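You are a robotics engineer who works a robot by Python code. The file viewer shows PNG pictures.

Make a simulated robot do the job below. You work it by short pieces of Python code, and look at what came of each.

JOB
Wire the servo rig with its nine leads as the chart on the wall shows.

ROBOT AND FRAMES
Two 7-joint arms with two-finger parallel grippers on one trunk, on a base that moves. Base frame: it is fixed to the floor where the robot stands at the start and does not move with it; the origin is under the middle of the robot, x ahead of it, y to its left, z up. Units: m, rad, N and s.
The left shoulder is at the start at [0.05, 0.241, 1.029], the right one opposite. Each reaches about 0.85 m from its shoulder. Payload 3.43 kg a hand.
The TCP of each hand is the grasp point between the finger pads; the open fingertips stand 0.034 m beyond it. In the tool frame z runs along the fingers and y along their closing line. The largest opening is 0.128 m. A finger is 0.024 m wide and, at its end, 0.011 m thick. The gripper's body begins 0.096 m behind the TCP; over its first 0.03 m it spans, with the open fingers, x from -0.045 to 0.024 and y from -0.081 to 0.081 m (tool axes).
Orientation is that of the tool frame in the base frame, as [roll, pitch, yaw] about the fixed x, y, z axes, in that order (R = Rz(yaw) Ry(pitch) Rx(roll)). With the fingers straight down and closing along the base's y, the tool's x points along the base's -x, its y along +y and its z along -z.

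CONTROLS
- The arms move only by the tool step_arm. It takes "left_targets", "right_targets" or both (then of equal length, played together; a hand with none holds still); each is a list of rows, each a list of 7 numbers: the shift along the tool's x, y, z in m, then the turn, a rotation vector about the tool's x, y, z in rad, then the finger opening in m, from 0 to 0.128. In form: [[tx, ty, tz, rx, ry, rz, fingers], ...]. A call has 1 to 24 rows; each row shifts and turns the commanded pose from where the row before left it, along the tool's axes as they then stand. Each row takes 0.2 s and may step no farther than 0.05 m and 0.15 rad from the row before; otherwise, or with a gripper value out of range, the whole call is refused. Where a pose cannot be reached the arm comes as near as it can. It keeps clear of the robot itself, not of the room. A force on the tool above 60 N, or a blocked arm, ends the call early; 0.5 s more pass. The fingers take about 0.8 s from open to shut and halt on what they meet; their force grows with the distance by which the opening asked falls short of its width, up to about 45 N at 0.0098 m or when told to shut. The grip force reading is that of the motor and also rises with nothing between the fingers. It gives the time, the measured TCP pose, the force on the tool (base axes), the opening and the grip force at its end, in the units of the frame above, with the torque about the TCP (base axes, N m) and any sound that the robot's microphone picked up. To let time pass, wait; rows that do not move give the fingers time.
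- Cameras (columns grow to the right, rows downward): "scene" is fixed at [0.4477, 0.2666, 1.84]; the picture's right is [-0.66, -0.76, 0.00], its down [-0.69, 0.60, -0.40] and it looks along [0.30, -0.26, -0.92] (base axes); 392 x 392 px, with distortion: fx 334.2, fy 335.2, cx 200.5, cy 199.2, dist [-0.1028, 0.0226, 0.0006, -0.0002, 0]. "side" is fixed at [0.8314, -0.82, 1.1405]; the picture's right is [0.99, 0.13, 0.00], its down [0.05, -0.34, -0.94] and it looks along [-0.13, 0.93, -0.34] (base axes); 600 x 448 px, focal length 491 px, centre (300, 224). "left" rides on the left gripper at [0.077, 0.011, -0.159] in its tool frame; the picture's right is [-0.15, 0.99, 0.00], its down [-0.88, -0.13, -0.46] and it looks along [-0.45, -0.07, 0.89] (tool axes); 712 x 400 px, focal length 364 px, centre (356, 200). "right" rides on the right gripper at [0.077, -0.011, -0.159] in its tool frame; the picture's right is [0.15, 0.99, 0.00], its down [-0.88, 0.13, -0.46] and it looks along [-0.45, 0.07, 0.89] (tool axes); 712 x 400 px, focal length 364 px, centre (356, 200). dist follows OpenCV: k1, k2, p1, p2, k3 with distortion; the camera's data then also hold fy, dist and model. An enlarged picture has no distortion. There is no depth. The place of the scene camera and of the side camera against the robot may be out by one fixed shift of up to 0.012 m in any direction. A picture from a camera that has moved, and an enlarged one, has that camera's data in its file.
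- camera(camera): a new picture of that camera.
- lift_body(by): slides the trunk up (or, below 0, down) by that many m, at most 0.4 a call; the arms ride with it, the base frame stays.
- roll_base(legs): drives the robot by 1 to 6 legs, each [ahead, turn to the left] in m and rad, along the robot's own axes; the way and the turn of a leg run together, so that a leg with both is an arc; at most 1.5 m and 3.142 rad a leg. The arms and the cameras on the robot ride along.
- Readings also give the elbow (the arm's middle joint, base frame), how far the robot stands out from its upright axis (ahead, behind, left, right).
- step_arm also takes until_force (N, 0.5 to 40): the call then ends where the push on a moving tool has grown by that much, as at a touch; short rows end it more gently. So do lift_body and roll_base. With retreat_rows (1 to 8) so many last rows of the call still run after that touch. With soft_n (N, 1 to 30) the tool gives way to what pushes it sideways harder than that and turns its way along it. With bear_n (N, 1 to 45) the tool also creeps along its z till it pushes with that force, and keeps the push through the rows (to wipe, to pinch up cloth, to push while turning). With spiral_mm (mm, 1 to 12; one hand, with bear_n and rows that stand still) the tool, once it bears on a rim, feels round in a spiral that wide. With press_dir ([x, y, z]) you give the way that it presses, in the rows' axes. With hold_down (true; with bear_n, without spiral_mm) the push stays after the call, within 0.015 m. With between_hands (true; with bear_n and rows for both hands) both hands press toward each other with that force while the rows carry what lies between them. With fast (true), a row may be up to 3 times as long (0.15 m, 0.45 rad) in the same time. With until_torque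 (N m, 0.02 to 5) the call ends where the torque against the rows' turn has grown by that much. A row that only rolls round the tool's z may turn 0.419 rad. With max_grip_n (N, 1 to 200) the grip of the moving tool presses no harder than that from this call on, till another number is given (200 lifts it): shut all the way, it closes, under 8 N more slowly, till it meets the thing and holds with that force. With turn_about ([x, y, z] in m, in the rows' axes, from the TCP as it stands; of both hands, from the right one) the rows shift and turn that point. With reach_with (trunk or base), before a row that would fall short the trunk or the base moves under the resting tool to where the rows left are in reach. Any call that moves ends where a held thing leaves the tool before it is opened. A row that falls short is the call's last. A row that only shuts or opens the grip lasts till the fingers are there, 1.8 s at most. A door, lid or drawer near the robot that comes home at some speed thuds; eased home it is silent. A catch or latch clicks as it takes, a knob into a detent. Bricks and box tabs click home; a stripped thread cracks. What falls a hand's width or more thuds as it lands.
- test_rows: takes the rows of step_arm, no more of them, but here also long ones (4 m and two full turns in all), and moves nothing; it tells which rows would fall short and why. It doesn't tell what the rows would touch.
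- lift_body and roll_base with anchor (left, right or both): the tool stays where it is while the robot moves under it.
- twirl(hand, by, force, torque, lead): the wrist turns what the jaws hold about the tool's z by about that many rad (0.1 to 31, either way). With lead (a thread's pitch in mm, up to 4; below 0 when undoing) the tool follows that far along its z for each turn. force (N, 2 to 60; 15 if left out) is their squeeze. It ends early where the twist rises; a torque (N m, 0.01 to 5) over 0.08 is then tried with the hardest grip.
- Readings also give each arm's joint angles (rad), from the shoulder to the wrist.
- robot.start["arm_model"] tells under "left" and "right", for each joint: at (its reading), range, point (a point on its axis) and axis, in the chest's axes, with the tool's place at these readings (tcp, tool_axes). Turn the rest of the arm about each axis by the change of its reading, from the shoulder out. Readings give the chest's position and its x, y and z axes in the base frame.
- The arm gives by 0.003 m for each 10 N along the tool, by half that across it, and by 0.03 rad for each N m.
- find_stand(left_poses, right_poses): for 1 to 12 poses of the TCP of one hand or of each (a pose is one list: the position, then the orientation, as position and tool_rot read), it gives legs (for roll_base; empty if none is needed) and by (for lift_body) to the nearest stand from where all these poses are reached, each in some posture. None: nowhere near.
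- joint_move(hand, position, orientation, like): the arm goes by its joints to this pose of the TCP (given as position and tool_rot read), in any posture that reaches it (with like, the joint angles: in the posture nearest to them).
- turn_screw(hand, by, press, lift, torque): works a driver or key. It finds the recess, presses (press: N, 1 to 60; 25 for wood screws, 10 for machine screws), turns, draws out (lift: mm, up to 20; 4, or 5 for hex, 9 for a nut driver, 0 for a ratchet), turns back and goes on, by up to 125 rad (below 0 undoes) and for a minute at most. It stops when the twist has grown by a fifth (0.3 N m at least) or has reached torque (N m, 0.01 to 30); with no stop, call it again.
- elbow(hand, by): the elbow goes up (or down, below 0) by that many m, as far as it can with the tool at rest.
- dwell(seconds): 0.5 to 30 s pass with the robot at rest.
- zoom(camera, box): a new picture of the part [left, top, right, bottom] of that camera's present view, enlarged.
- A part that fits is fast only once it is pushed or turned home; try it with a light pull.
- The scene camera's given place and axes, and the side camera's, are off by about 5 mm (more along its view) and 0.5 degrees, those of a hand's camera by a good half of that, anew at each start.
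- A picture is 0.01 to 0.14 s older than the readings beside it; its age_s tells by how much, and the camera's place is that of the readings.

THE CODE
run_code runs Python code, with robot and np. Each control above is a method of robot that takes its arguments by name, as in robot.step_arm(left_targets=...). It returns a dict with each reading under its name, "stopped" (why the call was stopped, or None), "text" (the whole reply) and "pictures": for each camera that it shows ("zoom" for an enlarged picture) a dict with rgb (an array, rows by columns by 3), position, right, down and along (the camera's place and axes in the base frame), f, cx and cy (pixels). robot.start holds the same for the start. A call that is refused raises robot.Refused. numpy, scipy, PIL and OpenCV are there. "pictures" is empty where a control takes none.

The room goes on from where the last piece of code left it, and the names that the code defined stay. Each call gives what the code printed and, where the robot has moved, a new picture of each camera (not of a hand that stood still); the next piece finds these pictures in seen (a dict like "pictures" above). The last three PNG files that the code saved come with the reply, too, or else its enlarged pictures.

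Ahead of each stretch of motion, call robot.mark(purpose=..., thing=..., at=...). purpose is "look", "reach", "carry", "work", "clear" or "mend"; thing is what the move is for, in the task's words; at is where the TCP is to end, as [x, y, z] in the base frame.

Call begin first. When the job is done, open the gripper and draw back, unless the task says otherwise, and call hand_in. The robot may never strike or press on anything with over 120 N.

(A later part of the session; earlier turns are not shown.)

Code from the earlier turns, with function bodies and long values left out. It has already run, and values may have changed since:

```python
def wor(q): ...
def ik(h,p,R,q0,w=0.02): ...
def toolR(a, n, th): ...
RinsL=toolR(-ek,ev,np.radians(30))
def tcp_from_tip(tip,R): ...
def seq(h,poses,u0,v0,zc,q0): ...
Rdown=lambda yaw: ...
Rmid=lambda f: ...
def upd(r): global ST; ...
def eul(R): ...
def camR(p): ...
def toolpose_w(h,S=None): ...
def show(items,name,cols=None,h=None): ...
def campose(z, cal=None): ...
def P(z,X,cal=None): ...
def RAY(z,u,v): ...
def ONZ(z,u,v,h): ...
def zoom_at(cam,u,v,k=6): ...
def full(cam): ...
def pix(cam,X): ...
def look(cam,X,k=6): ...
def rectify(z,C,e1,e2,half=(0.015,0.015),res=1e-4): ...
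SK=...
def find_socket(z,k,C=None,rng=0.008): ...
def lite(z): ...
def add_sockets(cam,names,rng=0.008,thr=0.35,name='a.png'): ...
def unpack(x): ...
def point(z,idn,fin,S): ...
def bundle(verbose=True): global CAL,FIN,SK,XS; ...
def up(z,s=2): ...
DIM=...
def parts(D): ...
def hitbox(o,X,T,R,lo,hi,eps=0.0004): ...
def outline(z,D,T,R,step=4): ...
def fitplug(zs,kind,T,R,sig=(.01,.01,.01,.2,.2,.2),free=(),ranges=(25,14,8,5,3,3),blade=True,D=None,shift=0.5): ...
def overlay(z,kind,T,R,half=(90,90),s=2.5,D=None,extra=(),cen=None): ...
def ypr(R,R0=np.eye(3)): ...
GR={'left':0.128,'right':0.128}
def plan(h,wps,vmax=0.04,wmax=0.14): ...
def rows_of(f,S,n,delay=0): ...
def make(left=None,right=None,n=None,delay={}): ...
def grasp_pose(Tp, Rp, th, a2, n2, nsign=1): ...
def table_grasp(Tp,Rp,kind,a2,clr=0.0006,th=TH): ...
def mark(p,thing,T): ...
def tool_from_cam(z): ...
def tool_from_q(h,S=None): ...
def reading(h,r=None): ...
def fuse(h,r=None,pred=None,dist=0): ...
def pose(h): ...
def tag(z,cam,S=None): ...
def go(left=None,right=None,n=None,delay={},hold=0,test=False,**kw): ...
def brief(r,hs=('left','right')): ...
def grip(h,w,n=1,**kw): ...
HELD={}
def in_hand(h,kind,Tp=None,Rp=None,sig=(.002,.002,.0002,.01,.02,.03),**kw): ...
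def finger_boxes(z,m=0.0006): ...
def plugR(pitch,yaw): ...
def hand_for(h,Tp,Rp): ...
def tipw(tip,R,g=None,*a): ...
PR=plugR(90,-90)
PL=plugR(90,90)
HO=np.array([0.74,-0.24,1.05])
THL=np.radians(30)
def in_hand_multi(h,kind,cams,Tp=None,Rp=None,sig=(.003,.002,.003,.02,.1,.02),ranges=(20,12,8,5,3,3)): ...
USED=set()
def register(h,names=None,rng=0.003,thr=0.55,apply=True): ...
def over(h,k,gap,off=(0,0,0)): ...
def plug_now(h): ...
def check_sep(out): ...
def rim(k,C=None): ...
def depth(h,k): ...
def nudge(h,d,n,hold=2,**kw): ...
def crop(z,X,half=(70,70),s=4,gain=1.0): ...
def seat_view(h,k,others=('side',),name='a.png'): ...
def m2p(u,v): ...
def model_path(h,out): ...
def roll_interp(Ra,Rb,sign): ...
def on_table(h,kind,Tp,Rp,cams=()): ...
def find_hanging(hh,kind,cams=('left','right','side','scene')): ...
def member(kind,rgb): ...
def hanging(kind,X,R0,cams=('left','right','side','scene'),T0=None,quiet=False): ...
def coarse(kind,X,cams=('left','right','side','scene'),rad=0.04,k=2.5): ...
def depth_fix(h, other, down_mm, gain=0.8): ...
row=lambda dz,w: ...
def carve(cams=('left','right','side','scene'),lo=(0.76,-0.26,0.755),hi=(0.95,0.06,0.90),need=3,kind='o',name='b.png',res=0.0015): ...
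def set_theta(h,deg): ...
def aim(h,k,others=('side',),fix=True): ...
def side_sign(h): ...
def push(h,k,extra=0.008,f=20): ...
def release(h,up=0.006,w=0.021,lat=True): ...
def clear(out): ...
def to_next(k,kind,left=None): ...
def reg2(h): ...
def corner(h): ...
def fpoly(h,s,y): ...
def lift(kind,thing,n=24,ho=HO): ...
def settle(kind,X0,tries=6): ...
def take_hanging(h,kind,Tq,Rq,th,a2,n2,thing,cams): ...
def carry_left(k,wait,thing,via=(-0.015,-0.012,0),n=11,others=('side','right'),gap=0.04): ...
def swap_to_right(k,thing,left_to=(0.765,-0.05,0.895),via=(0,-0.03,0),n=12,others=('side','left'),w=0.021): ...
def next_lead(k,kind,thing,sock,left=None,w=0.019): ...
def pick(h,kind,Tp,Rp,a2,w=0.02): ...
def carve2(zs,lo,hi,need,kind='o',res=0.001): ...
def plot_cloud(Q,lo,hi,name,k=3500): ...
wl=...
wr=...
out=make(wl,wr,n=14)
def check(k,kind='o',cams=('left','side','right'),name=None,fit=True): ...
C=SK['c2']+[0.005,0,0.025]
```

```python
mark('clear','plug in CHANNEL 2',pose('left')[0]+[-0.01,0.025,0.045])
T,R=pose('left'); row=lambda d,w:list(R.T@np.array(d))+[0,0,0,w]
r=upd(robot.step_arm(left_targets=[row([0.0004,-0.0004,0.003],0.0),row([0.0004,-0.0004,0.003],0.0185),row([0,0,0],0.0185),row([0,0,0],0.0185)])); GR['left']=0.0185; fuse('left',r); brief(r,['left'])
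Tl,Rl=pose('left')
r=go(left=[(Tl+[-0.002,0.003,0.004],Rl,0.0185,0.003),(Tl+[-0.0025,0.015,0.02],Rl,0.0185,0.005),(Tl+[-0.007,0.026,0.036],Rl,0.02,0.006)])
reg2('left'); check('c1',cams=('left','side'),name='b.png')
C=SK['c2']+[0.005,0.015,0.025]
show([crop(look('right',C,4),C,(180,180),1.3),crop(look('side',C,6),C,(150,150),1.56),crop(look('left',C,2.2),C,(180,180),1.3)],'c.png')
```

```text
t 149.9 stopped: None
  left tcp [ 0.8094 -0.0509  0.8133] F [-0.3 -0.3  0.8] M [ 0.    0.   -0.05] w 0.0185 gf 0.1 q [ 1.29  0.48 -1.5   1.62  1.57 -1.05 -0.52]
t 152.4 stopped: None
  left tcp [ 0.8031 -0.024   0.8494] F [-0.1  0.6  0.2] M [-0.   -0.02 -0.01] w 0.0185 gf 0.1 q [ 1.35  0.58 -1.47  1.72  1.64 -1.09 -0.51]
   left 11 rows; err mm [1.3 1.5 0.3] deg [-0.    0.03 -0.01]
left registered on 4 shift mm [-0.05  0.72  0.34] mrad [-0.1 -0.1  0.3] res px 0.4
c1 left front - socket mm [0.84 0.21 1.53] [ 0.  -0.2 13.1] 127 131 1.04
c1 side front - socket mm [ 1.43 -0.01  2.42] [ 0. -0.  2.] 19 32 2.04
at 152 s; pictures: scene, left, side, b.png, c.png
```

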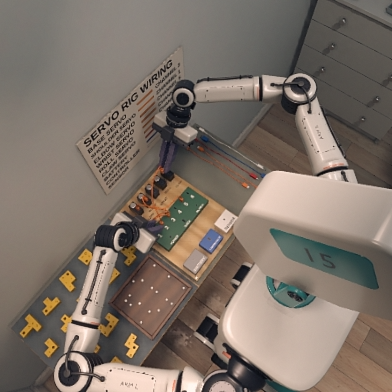

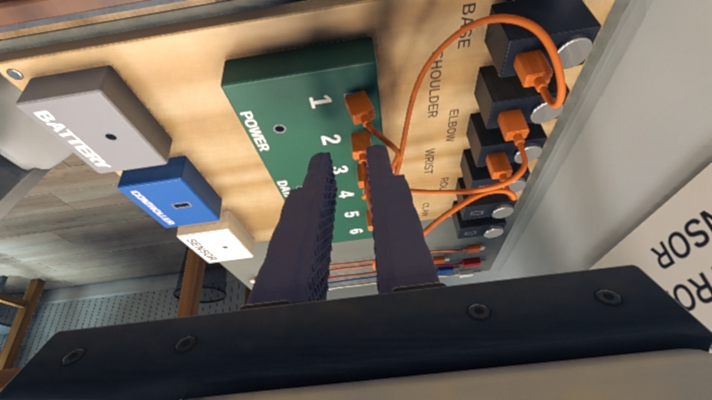

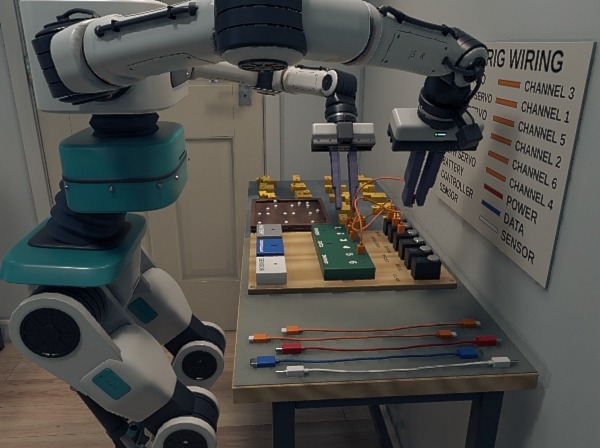

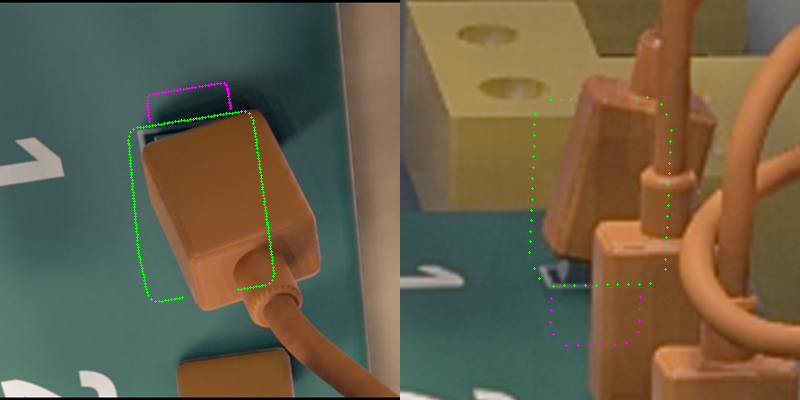

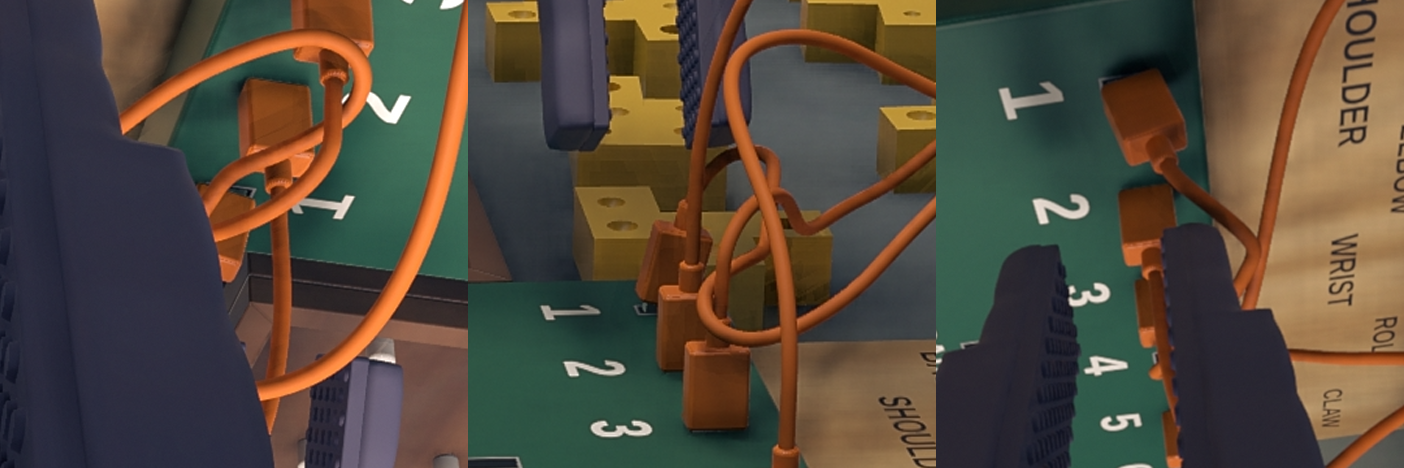

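```python
Tg,Rg=grasp_pose(SK['c1'],PL,THL,-0.0045,0.009)
Tl,Rl=pose('left')
wl=[(np.array([Tg[0]-0.004,Tg[1]+0.022,Tl[2]-0.002]),Rg,0.026,0.012),(Tg+[-0.001,0.03,0.008],Rg,0.027,0.012),(Tg,Rg,0.027,0.008)]
mark('mend','plug in CHANNEL 1',Tg)
r=go(left=wl,until_force=5)
reg2('left'); print((pose('left')[0]-Tg)*1000); check('c1',cams=('left','side'),name='b.png')
C=SK['c1']+[0.005,0.0,0.025]
show([crop(look('right',C,4),C,(180,180),1.3),crop(look('side',C,6),C,(150,150),1.56),crop(look('left',C,2.2),C,(180,180),1.3)],'c.png')
```

```text
t 156.4 stopped: None
  left tcp [ 0.8095 -0.0126  0.8163] F [-0.7  0.2  0.2] M [ 0.02 -0.04  0.  ] w 0.0258 gf 0.1 q [ 1.32  0.58 -1.51  1.68  1.62 -1.06 -0.55]
   left 10 rows; err mm [-0.   0.3 -0.3] deg [ 0.32 -0.09  0.29]
left registered on 5 shift mm [-0.12 -0.03 -0.02] mrad [-0.1 -0.  -0.6] res px 0.3
[-0.1229  0.1335 -0.1764]
c1 left front - socket mm [1.13 0.01 1.47] [-0.2  0.   9.3] 94 136 1.02
c1 side front - socket mm [ 1.74 -0.02  2.14] [-0. -0.  4.] 23 32 1.58
at 156 s; pictures: scene, left, side, b.png, c.png
```

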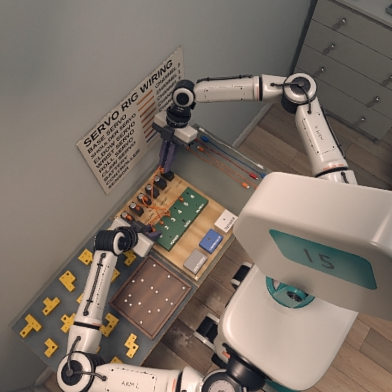

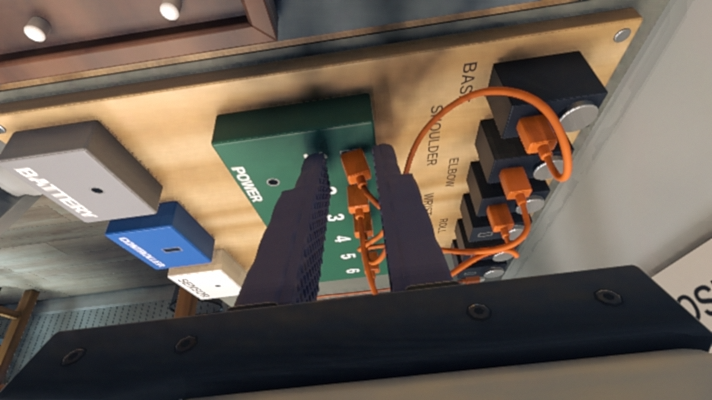

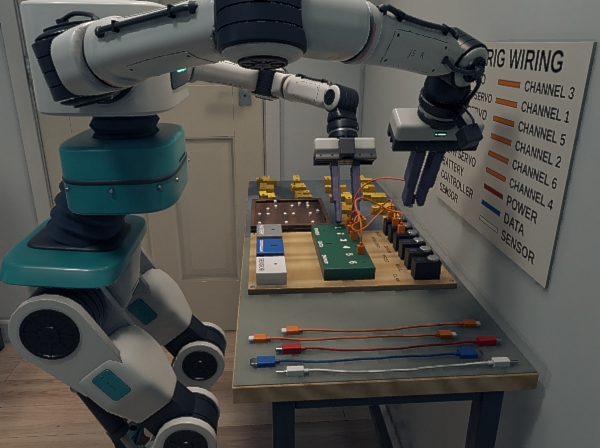

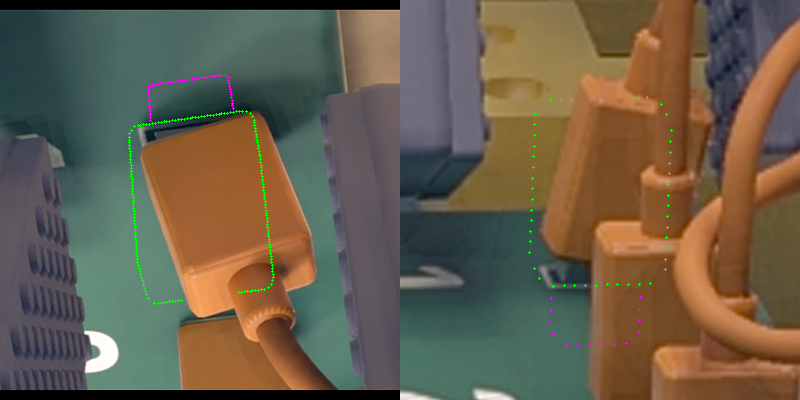

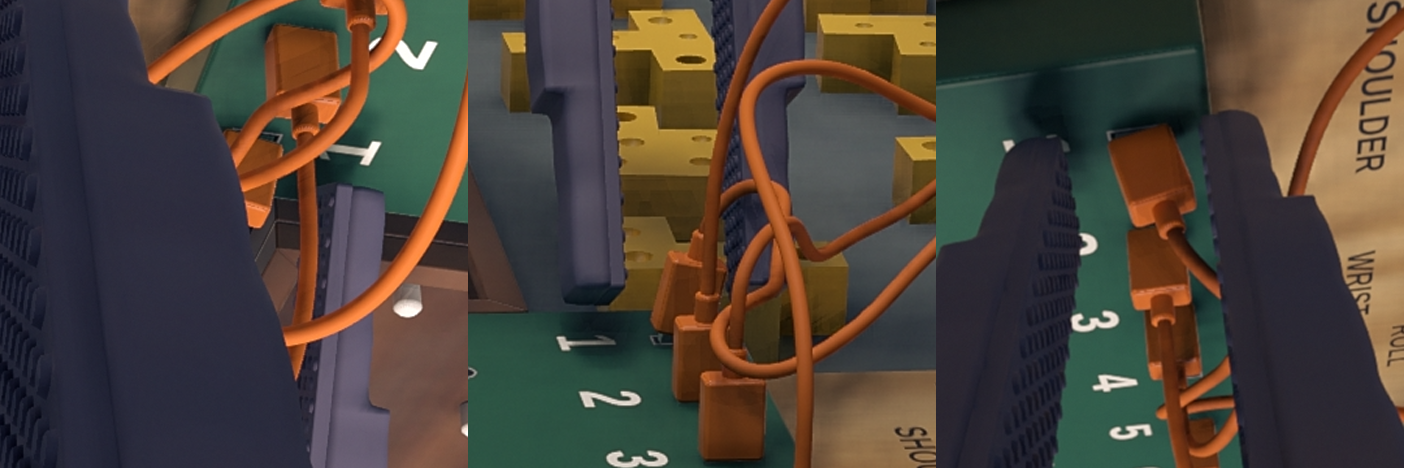

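```python
r=grip('left',0.0,max_grip_n=6)
r=grip('left',0.0,n=2,max_grip_n=35)
reg2('left'); check('c1',cams=('left','side'),name='b.png')
```

```text
t 157.8 stopped: None
  left tcp [ 0.8094 -0.0126  0.8162] F [-0.1  0.  -0.2] M [ 0.02 -0.01 -0.03] w 0.0127 gf 13.1 q [ 1.32  0.58 -1.51  1.68  1.62 -1.06 -0.55]
t 158.3 stopped: None
  left tcp [ 0.8094 -0.0126  0.8162] F [-0.3  0.3 -0.4] M [0.02 0.01 0.01] w 0.012 gf 32.5 q [ 1.32  0.58 -1.51  1.68  1.62 -1.06 -0.55]
left registered on 5 shift mm [-0.09 -0.12 -0.02] mrad [-0.2  0.  -0.2] res px 0.3
c1 left front - socket mm [-0.36  0.05  1.7 ] [-0.  -0.2  1.8] 40 41 0.86
c1 side front - socket mm [0.08 0.01 1.92] [0.  0.  0.2] 9 18 0.63
at 158 s; pictures: scene, left, side, b.png
```

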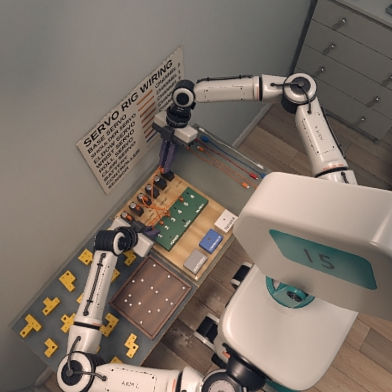

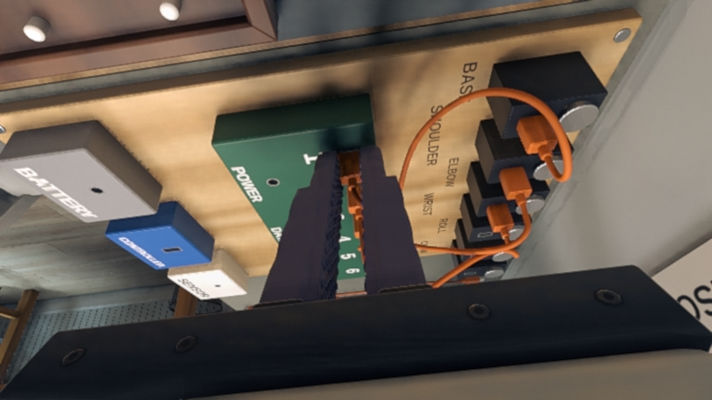

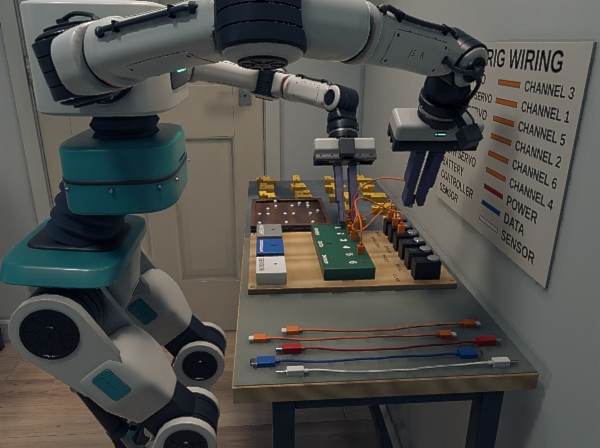

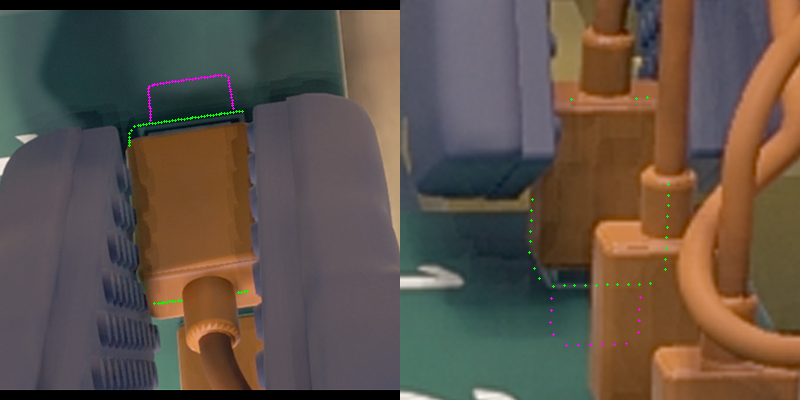

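```python
r=nudge('left',[-0.001,0.0012,-0.0098],5,until_force=20)
reg2('left'); check('c1',cams=('left','side'),name='b.png')
```

```text
t 159.9 stopped: None
  left tcp [ 0.8098 -0.0125  0.8135] F [-0.1  2.7 13.6] M [-0.12 -0.02 -0.02] w 0.012 gf 32.2 q [ 1.31  0.59 -1.51  1.68  1.61 -1.05 -0.56]
left registered on 5 shift mm [-0.63  0.05  0.44] mrad [-0.3  0.7 -0.4] res px 0.3
c1 left front - socket mm [ 0.68  0.01 -0.2 ] [ 0.1 -0.  -0.5] 62 82 1.22
c1 side front - socket mm [ 0.27 -0.01 -0.13] [0.  0.  0.1] 9 18 0.74
at 160 s; pictures: scene, side, b.png
```

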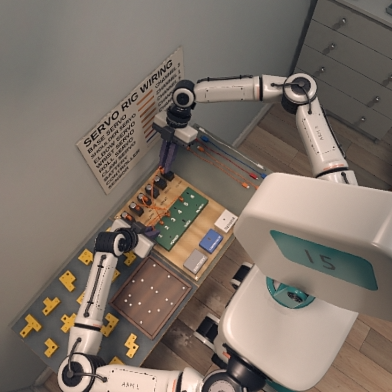

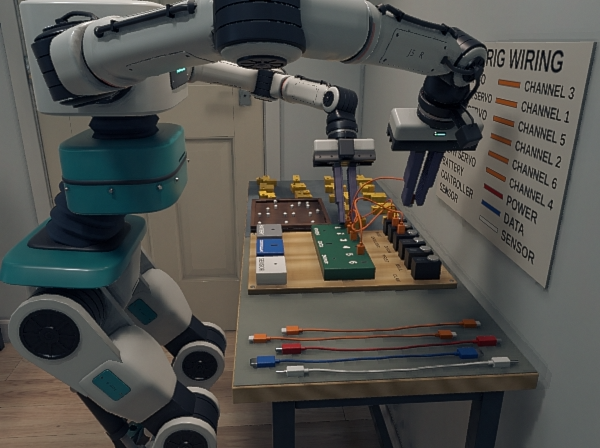

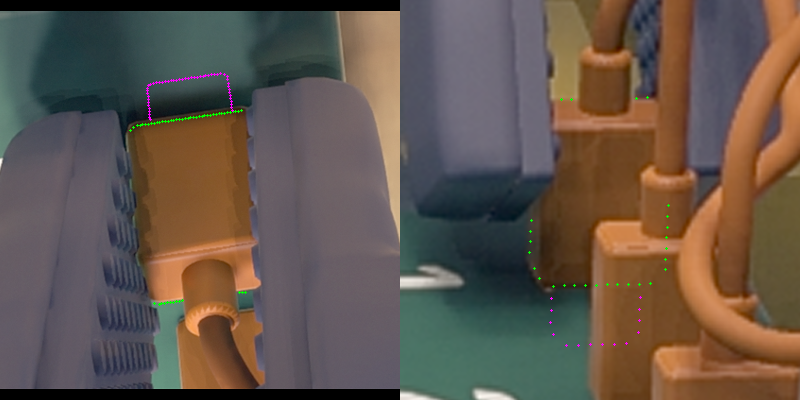

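```python
r=nudge('left',[0.001,-0.0012,0.0105],3,hold=4)
reg2('left'); check('c1',cams=('left','side'),name='b.png')
```

```text
t 161.4 stopped: None
  left tcp [ 0.81   -0.0135  0.8142] F [1.2 1.  0.1] M [ 0.13 -0.07  0.04] w 0.012 gf 32.4 q [ 1.32  0.58 -1.51  1.68  1.6  -1.06 -0.54]
left registered on 4 shift mm [-0.6   0.47  0.08] mrad [-0.2  0.1 -0. ] res px 0.3
c1 left front - socket mm [ 0.18  0.05 -0.28] [ 0.  -0.1  1. ] 55 59 1.2
c1 side front - socket mm [ 0.42 -0.01 -0.06] [ 0.  -0.   0.2] 9 18 0.52
at 161 s; pictures: scene, side, b.png
```

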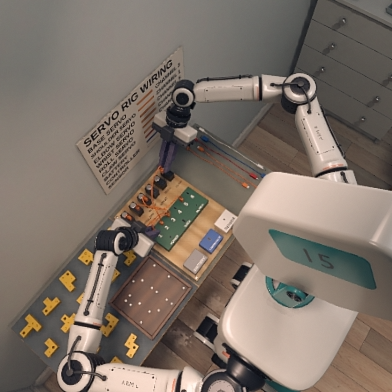

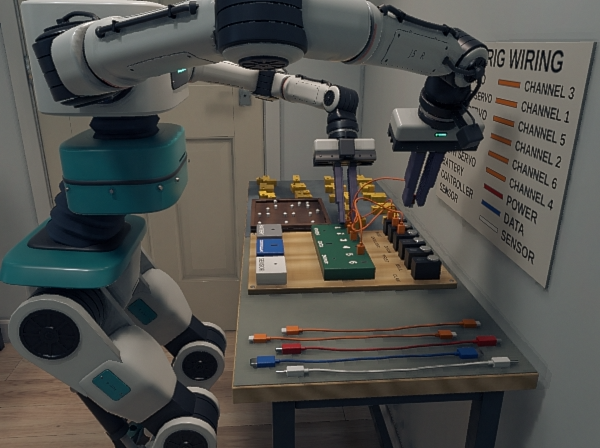

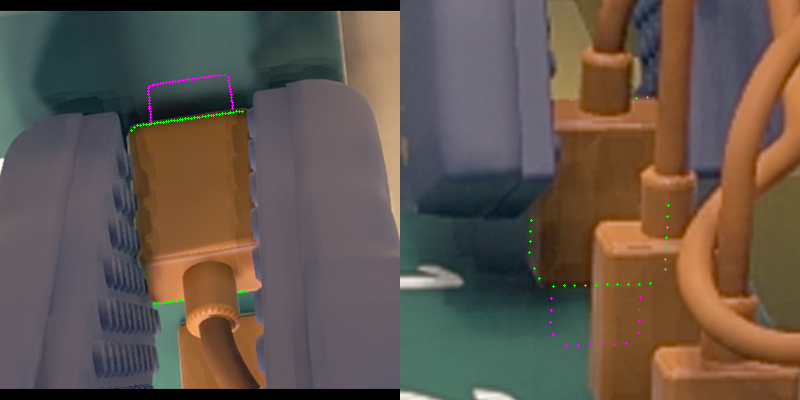

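```python
r=upd(robot.dwell(seconds=1.2)); fuse('left',r); brief(r,['left'])
reg2('left'); check('c1',cams=('left','side'),name='b.png')
```

```text
t 162.6 stopped: None
  left tcp [ 0.81   -0.0135  0.8142] F [ 1.7  0.8 -0.1] M [ 0.14 -0.11  0.01] w 0.012 gf 32.4 q [ 1.32  0.58 -1.51  1.68  1.6  -1.06 -0.54]
left registered on 4 shift mm [-0.74  0.48  0.  ] mrad [-0.1  0.2 -0.5] res px 0.4
c1 left front - socket mm [-0.14  0.06 -0.28] [-0.  -0.1  1.6] 51 55 1.28
c1 side front - socket mm [ 0.23 -0.   -0.05] [ 0.  -0.   0.2] 9 18 0.59
at 163 s; pictures: scene, side, b.png
```

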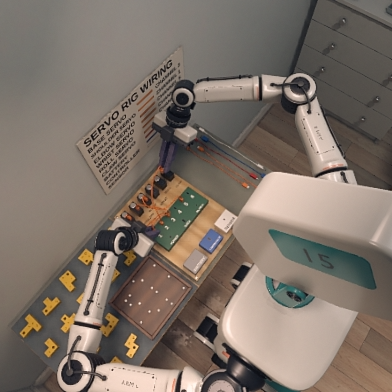

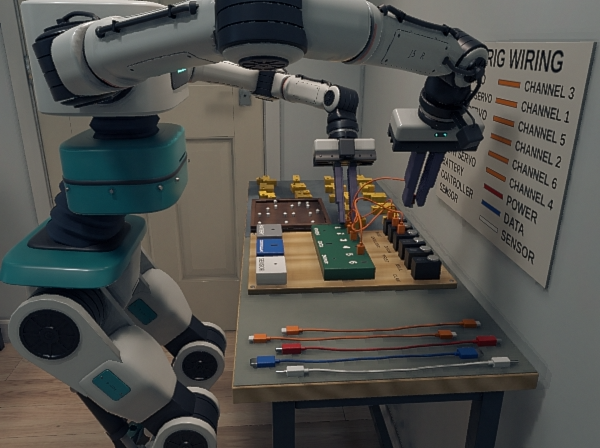

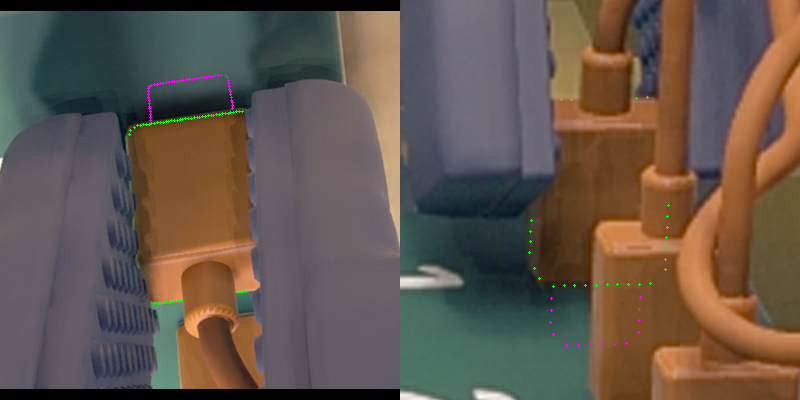

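```python
r=nudge('left',[0.0003,0.0002,0.002],2,hold=4)
reg2('left'); check('c1',cams=('left','side'),name='b.png')
```

```text
t 163.9 stopped: None
  left tcp [ 0.8097 -0.0133  0.8159] F [-1.6  2.5 -1.6] M [0.24 0.03 0.  ] w 0.012 gf 32.3 q [ 1.32  0.57 -1.51  1.67  1.61 -1.07 -0.55]
left registered on 4 shift mm [0.02 0.13 0.6 ] mrad [-0.5 -0.2  0.4] res px 0.5
c1 left front - socket mm [-0.08  0.05  1.99] [-0.  -0.2  1.2] 40 40 1.19
c1 side front - socket mm [ 0.52 -0.    2.19] [0.  0.  0.5] 9 18 0.94
at 164 s; pictures: scene, side, b.png
```

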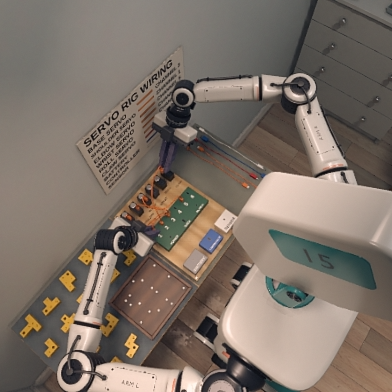

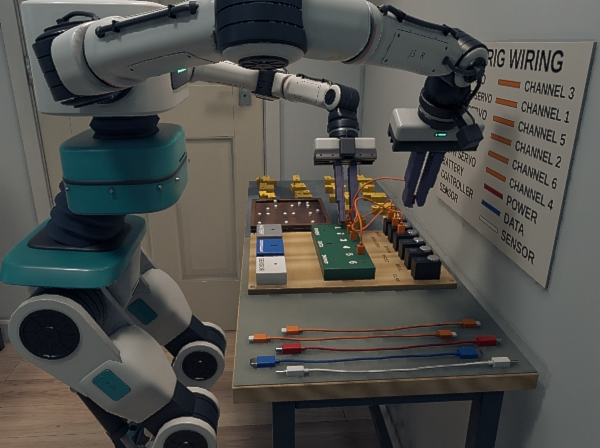

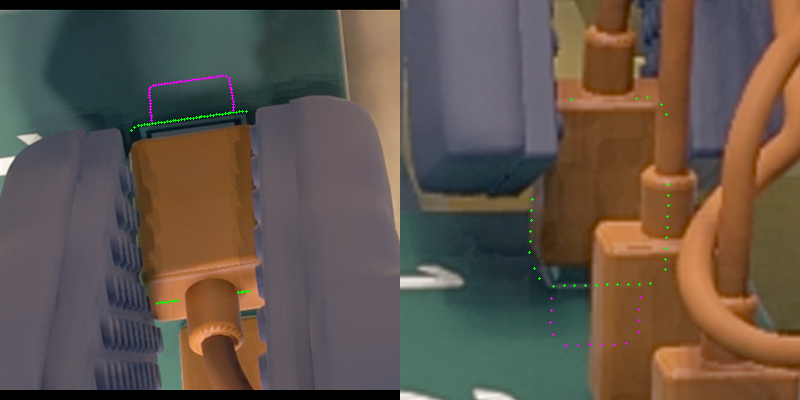

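```python
r=nudge('left',[0,0,0.0025],2,hold=1)
reg2('left'); check('c1',cams=('left',))
r=nudge('left',[-0.001,0.0012,-0.015],7,until_force=20)
reg2('left'); check('c1',cams=('left','side'),name='b.png')
```

```text
t 165.5 stopped: None
  left tcp [ 0.8087 -0.0143  0.8206] F [0.9 1.8 0.8] M [ 0.04 -0.03  0.  ] w 0.0119 gf 32.5 q [ 1.32  0.58 -1.5   1.68  1.61 -1.07 -0.54]
   ['heard: pop']
left registered on 5 shift mm [0.93 0.63 0.61] mrad [-0.6 -0.5 -0.1] res px 0.4
c1 left front - socket mm [-0.04 -0.02  2.37] [-0.  -0.   1.2] 10 44 0.31
t 167.4 stopped: None
  left tcp [ 0.8085 -0.0132  0.814 ] F [ 0.6  0.4 13.5] M [-0.16 -0.02  0.  ] w 0.0119 gf 32.7 q [ 1.3   0.59 -1.5   1.68  1.61 -1.05 -0.56]
   ['heard: snap']
left registered on 5 shift mm [ 0.69  0.35 -0.23] mrad [-0.  -0.8  0.5] res px 0.5
c1 left front - socket mm [ 0.17 -0.03  0.05] [0.  0.1 0.2] 38 40 0.17
c1 side front - socket mm [ 0.31 -0.01 -0.27] [ 0. -0.  0.] 9 18 0.55
at 167 s; pictures: scene, side, b.png
```

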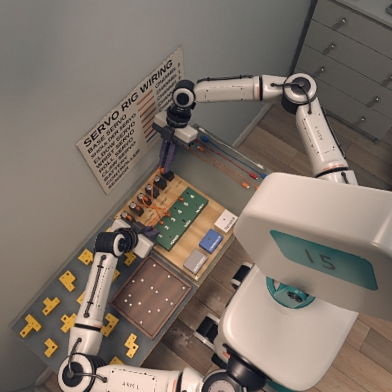

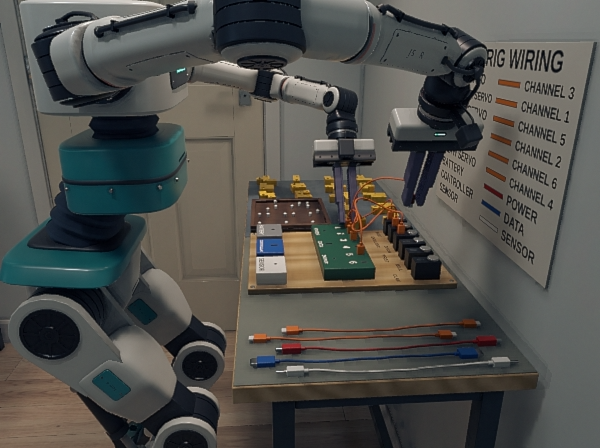

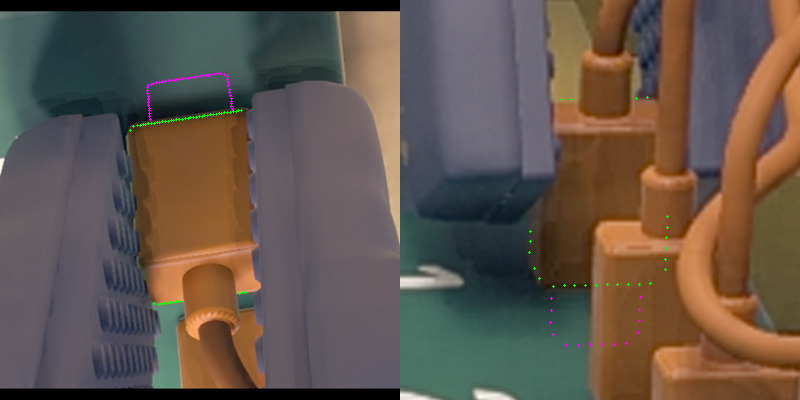

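```python
mark('clear','plug in CHANNEL 1',pose('left')[0]+[0,0.04,0.05])
r=release('left',w=0.02); Tl,Rl=pose('left')
wl=[(Tl+[0,0.02,0.01],Rl,0.021,0.01),(Tl+[-0.012,0.045,0.045],Rl,0.024,0.025),tipw((0.755,-0.01,0.895),RinsL,0.04,0.03)]
wr=[over('right','wrist',0.03,(0,-0.025,0)),over('right','wrist',0.005)+(None,0.018)]
mark('carry','fourth orange lead to WRIST SERVO',wr[-1][0])
r=go(left=wl,right=wr,n=11,delay={'right':3}); aim('right','wrist',('side','left'))
ims=[]
for k in('c1','c2','c3','c5'): ims+=check(k,cams=('left',))
show(ims,'b.png')
```

```text
t 168.3 stopped: None
  left tcp [ 0.8082 -0.0127  0.811 ] F [-0.7  0.2  0.4] M [ 0.04 -0.02  0.03] w 0.0198 gf 0.1 q [ 1.3   0.58 -1.5   1.67  1.61 -1.06 -0.55]
t 172.1 stopped: None
  left tcp [0.7559 0.007  0.9253] F [-0.3 -0.   0.2] M [0.01 0.02 0.04] w 0.0408 gf 0.1 q [ 1.48  0.73 -1.39  1.96  1.73 -1.21 -0.37]
  right tcp [ 0.9052 -0.1604  0.8337] F [-0.3 -0.3  0. ] M [ 0.03 -0.03 -0.01] w 0.0118 gf 32.1 q [ 1.65  0.58 -1.93  1.26  2.18 -1.03 -1.1 ]
   left 11 rows; err mm [1.3 0.  1.1] deg [ 0.03 -0.38  0.02]
   right 11 rows; err mm [ 1.4  1.9 -0.6] deg [-0.22 -0.19  0.01]
right registered on 9 shift mm [ 0.42  0.57 -0.51] mrad [-0.7  0.  -0.9] res px 0.6
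plug moved in hand [0.15 0.03 0.1 ] [ 0. -0.  0.] {'rms': 0.83, 'n': 75, 'of': 77, 'shift': [0.0, -0.0]} | socket seen off [0.  0.1 0. ] 0.68
  side differs (right,down) mm [-0.13  0.18] along own ray 0.49 n 13 of 13 rms 0.5 socket 0.71
left registered on 4 shift mm [-0.44 -0.36  0.9 ] mrad [-0.9  0.1 -0.3] res px 0.4
  left differs (right,down) mm [-0.1  -0.87] along own ray 0.89 n 80 of 90 rms 0.85 socket 0.41
depth fixed by 0.76
tip - socket mm [1.33 1.9  3.4 ] plug turn [ 0.  -0.3  0.2]
c1 left front - socket mm [-0.22  0.16 -0.04] [ 0.1 -0.4  0.5] 98 98 0.6
c2 left front - socket mm [ 0.21  0.06 -0.03] [ 0.2 -0.1 -0. ] 84 88 0.6
c3 left front - socket mm [ 0.78 -0.   -0.33] [-0.   0.1 -1.2] 45 81 1.03
c5 left no fit
at 172 s; pictures: scene, right, left, side, a.png, b.png
```

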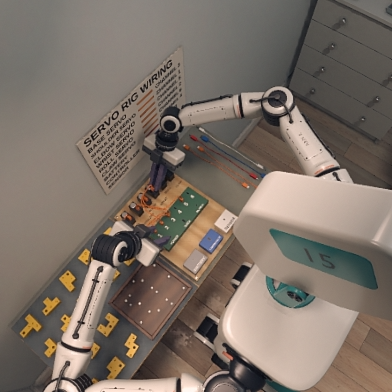

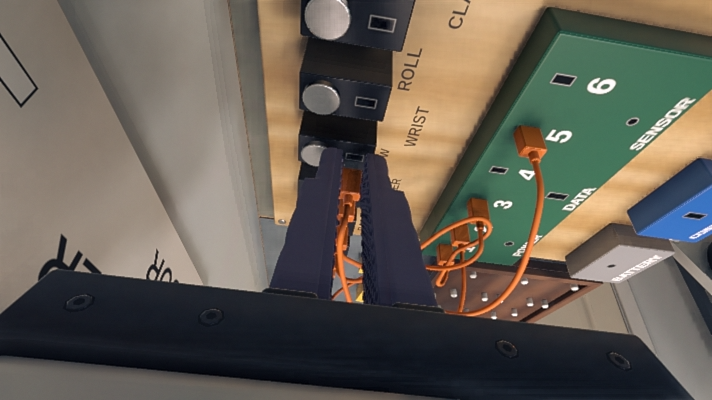

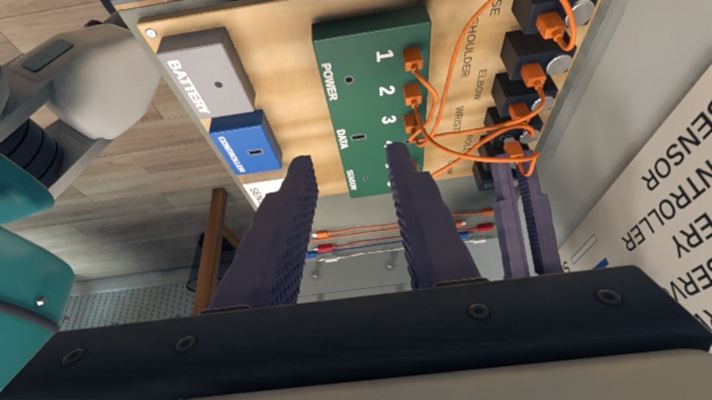

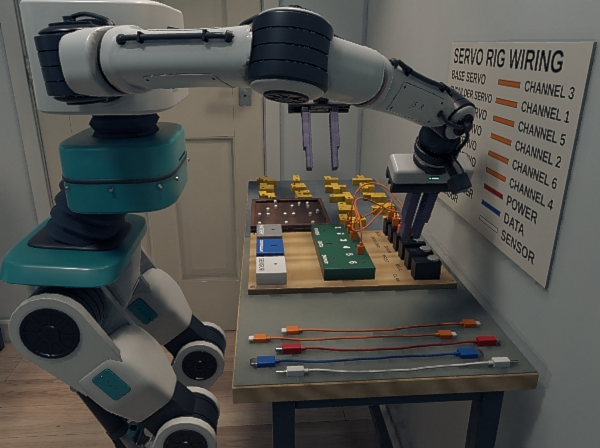

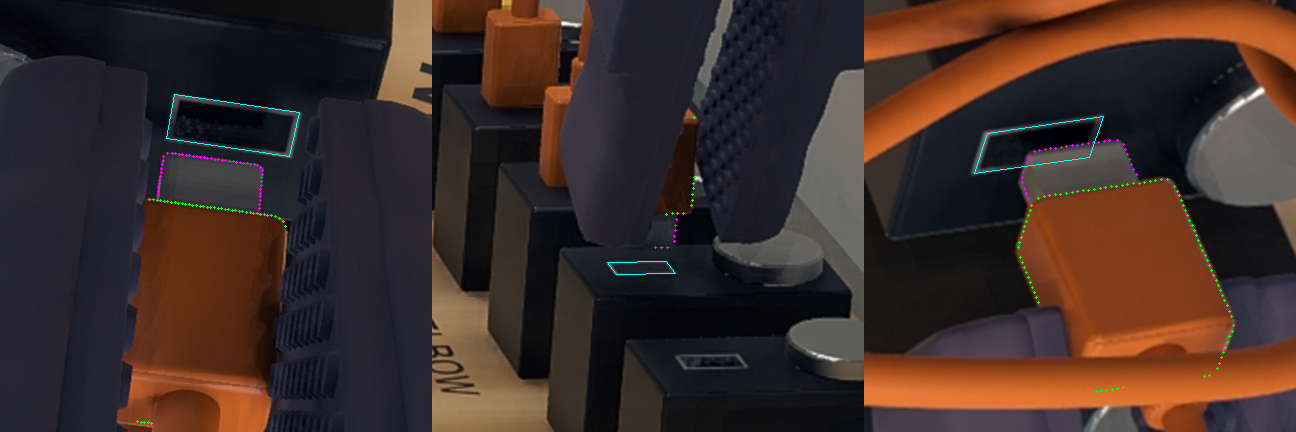

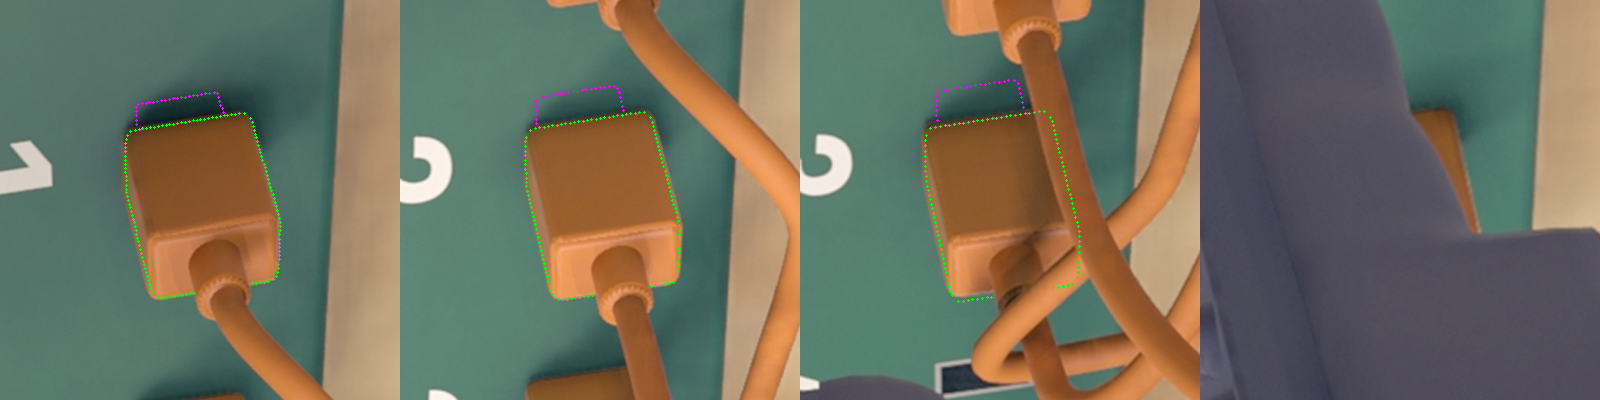

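```python
def push(h,k,extra=0.008,f=20):
    bl=DIM[HELD[h][2]]['bl']; lat=np.array([-0.12,0.15*side_sign(h),0])*extra
    g=(plug_now(h)[0]-SK[k])[2]-bl
    w=[over(h,k,min(0.003,g-0.0005))+(None,0.0015),over(h,k,-0.002)+(None,0.002),over(h,k,-bl-extra,lat)+(None,0.003)]
    r=go(**{h:w},until_force=f,hold=2); USED.add(k); reg2(h); print('front face - socket mm',depth(h,k)); return r
mark('work','plug into WRIST SERVO',over('right','wrist',-0.007)[0])
r=push('right','wrist'); seat_view('right','wrist',('side','left'))
```

```text
t 174.7 stopped: None
  right tcp [ 0.9038 -0.1635  0.823 ] F [-0.2 -0.4 11.6] M [ 0.27 -0.04 -0.01] w 0.0118 gf 31.8 q [ 1.61  0.6  -1.91  1.26  2.18 -1.01 -1.13]
   ['heard: snap']
   right 12 rows; err mm [ 0.4 -0.3  8.4] deg [ 0.83 -0.39 -0.21]
right registered on 8 shift mm [ 0.07 -0.03 -0.89] mrad [ 0.5  0.8 -0.1] res px 0.7
front face - socket mm [-0.23 -0.98 -0.14]
  right body front - socket mm [-0.32 -0.1  -0.51] 39 0.66
  side body front - socket mm [-0.17  0.   -0.13] 4 0.12
  left body front - socket mm [-0.06  0.03  0.08] 65 0.75
at 175 s; pictures: scene, right, side, a.png
```

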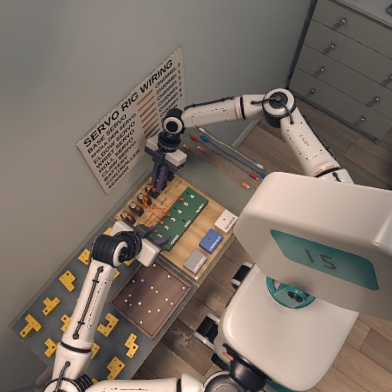

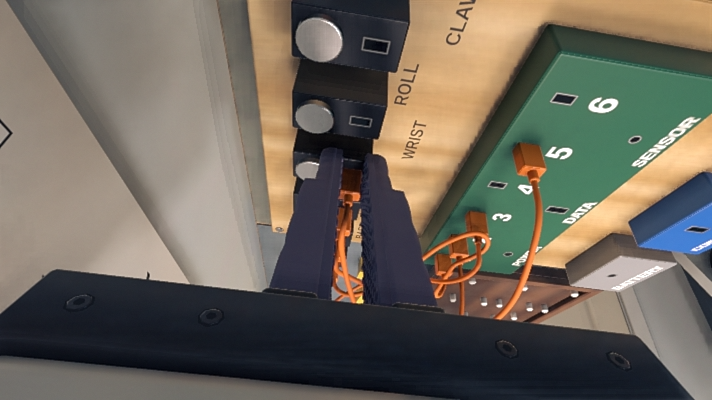

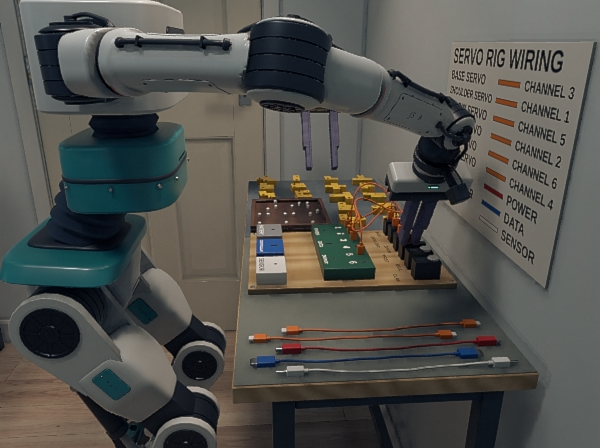

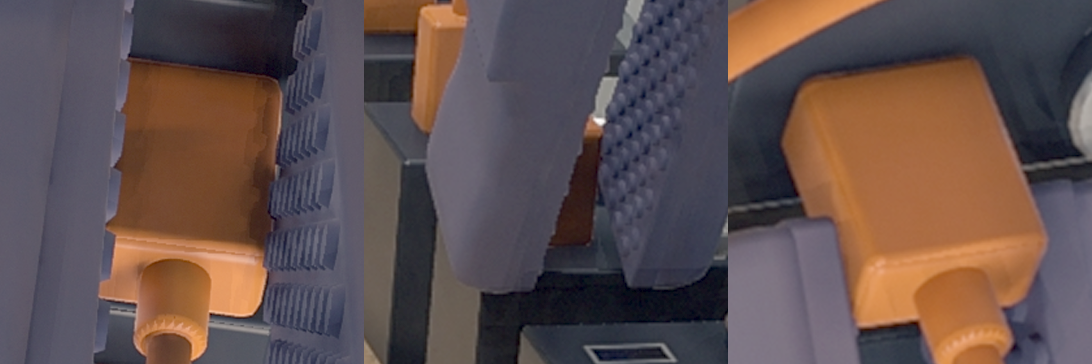

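```python
Tp,Rp=next_lead('o4','o','fifth orange lead','plug in WRIST SERVO')
```

```text
t 175.6 stopped: None
  right tcp [ 0.9025 -0.1636  0.8197] F [-0.1 -0.2  0.9] M [-0.03  0.02 -0.02] w 0.0187 gf 0.1 q [ 1.61  0.59 -1.92  1.26  2.17 -1.02 -1.12]
left 20 rows: body max u 0.827 wrist max u 0.754 body min z 0.995 tip z [0.897 0.897 0.897 0.898 0.898 0.898 0.899 0.899 0.899 0.9   0.9  ]
right 20 rows: body max u 0.976 wrist max u 0.904 body min z 0.789 tip z [0.79  0.8   0.841 0.862 0.866 0.868 0.87  0.857 0.831 0.8   0.768]
t 180.1 stopped: None
  left tcp [ 0.7399 -0.0619  0.9287] F [-0.1 -0.1 -0.6] M [-0.01 -0.05 -0.01] w 0.0408 gf 0.0 q [ 1.52  0.53 -1.44  1.94  1.67 -1.17 -0.19]
  right tcp [ 0.901  -0.3641  0.785 ] F [0.6 0.2 0. ] M [ 0.    0.   -0.05] w 0.0216 gf 0.1 q [ 1.44  1.13 -2.15  1.95 -0.23 -0.82 -1.16]
   left 20 rows; err mm [-0.3  2.3 -1.5] deg [-0.3   0.08 -0.  ]
   right 20 rows; err mm [0.2 1.6 1.6] deg [-0.15  0.43 -0.22]
right registered on 1 shift mm [ 0.14 -0.63 -0.45] mrad [-0.2  0.  -0.1] res px 0.2
on table [ 0.9464 -0.3652  0.7445] moved [1.86 0.43 0.22] [ 0.  -0.1 -3.2] {'rms': 1.05, 'n': 202, 'of': 203, 'shift': [-0.1, -0.4, 0.9, 0.2]}
at 180 s; pictures: scene, right, left, side, b.png
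```

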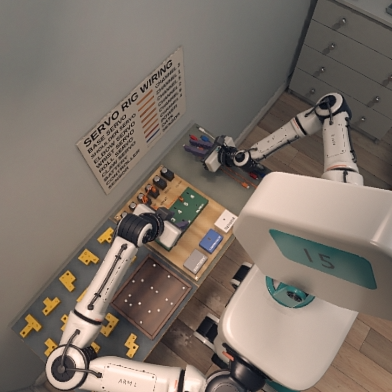

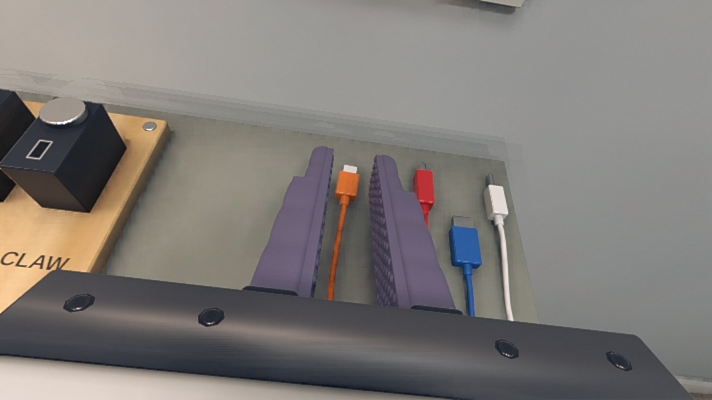

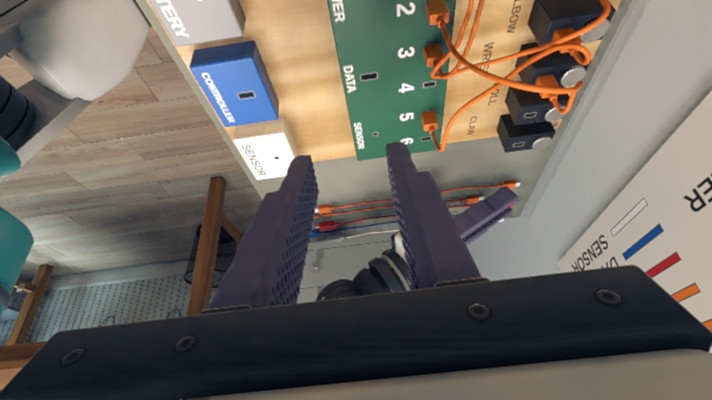

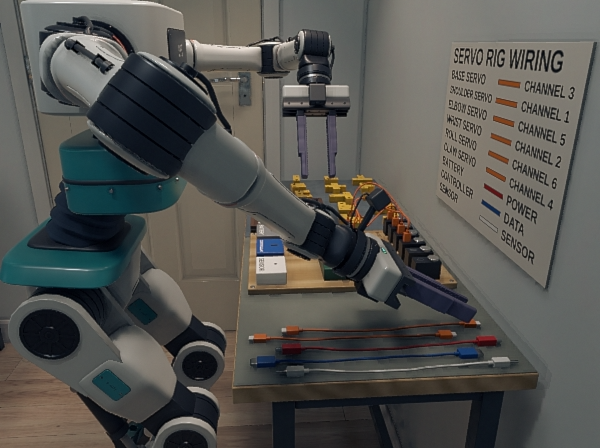

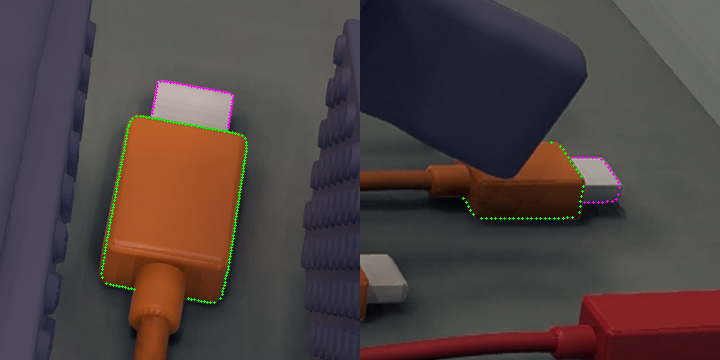

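```python
ok=pick('right','o',Tp,Rp,0.0,0.019)
if ok:
    r=lift('o','fifth orange lead')
    X=settle('o',HO+[0,0.036,-0.187]); reg2('left'); reg2('right')
    Tq,Rq=hanging('o',X,PL)
```

```text
t 181.5 stopped: None
  right tcp [ 0.9106 -0.3633  0.7678] F [0.1 0.3 0.2] M [0.02 0.06 0.  ] w 0.019 gf 0.0 q [ 1.38  1.06 -2.13  1.88 -0.24 -0.87 -1.1 ]
   right 5 rows; err mm [-0.5 -0.2  0. ] deg [0.19 0.07 0.37]
t 182.7 stopped: None
  right tcp [ 0.9105 -0.3633  0.7679] F [1.5 0.1 0.9] M [ 0.01 -0.01 -0.01] w 0.0118 gf 28.2 q [ 1.38  1.06 -2.13  1.88 -0.23 -0.88 -1.11]
right registered on 0 shift mm [0. 0. 0.] mrad [0. 0. 0.] res px None
right in hand [-4.44 -0.02 41.49] moved [-1.4  -0.07  0.04] [ 0.1 -0.   0.1] {'rms': 0.39, 'n': 77, 'of': 77, 'shift': [0.0, -0.0]}
right finger corner a2,n2 mm 1.13 18.03 end face over the horn 4.23
t 187.9 stopped: None
  right tcp [ 0.7387 -0.2629  1.0851] F [ 0.   0.5 -0.2] M [-0.02 -0.02  0.01] w 0.0118 gf 29.6 q [ 2.29  1.13 -1.86  1.84  2.32 -1.52 -0.81]
   right 24 rows; err mm [-1.4  0.6  0.6] deg [ 0.04 -0.24  0.35]
[ 0.7225 -0.2185  0.862 ] 3.54 | [ 0.727  -0.211   0.8605] 3.6 | [ 0.727  -0.2095  0.8605] 3.59 | [ 0.727  -0.2095  0.8605] 3.59 | 
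left registered on 8 shift mm [-0.31  0.44 -0.55] mrad [ 0.3 -0.4 -0.9] res px 0.4
right registered on 6 shift mm [-0.45 -0.4  -0.34] mrad [-1.   1.1 -1.4] res px 0.8
hanging [ 0.7269 -0.2109  0.8508] twist/tilt [-27.9   2.4   1.3] {'rms': 0.69, 'n': 257, 'of': 274, 'shift': [-0.8, -0.5, -0.7, -0.8, -0.4, 0.2, -0.1, 0.0]}
at 192 s; pictures: scene, right, side, c.png, a.png
```

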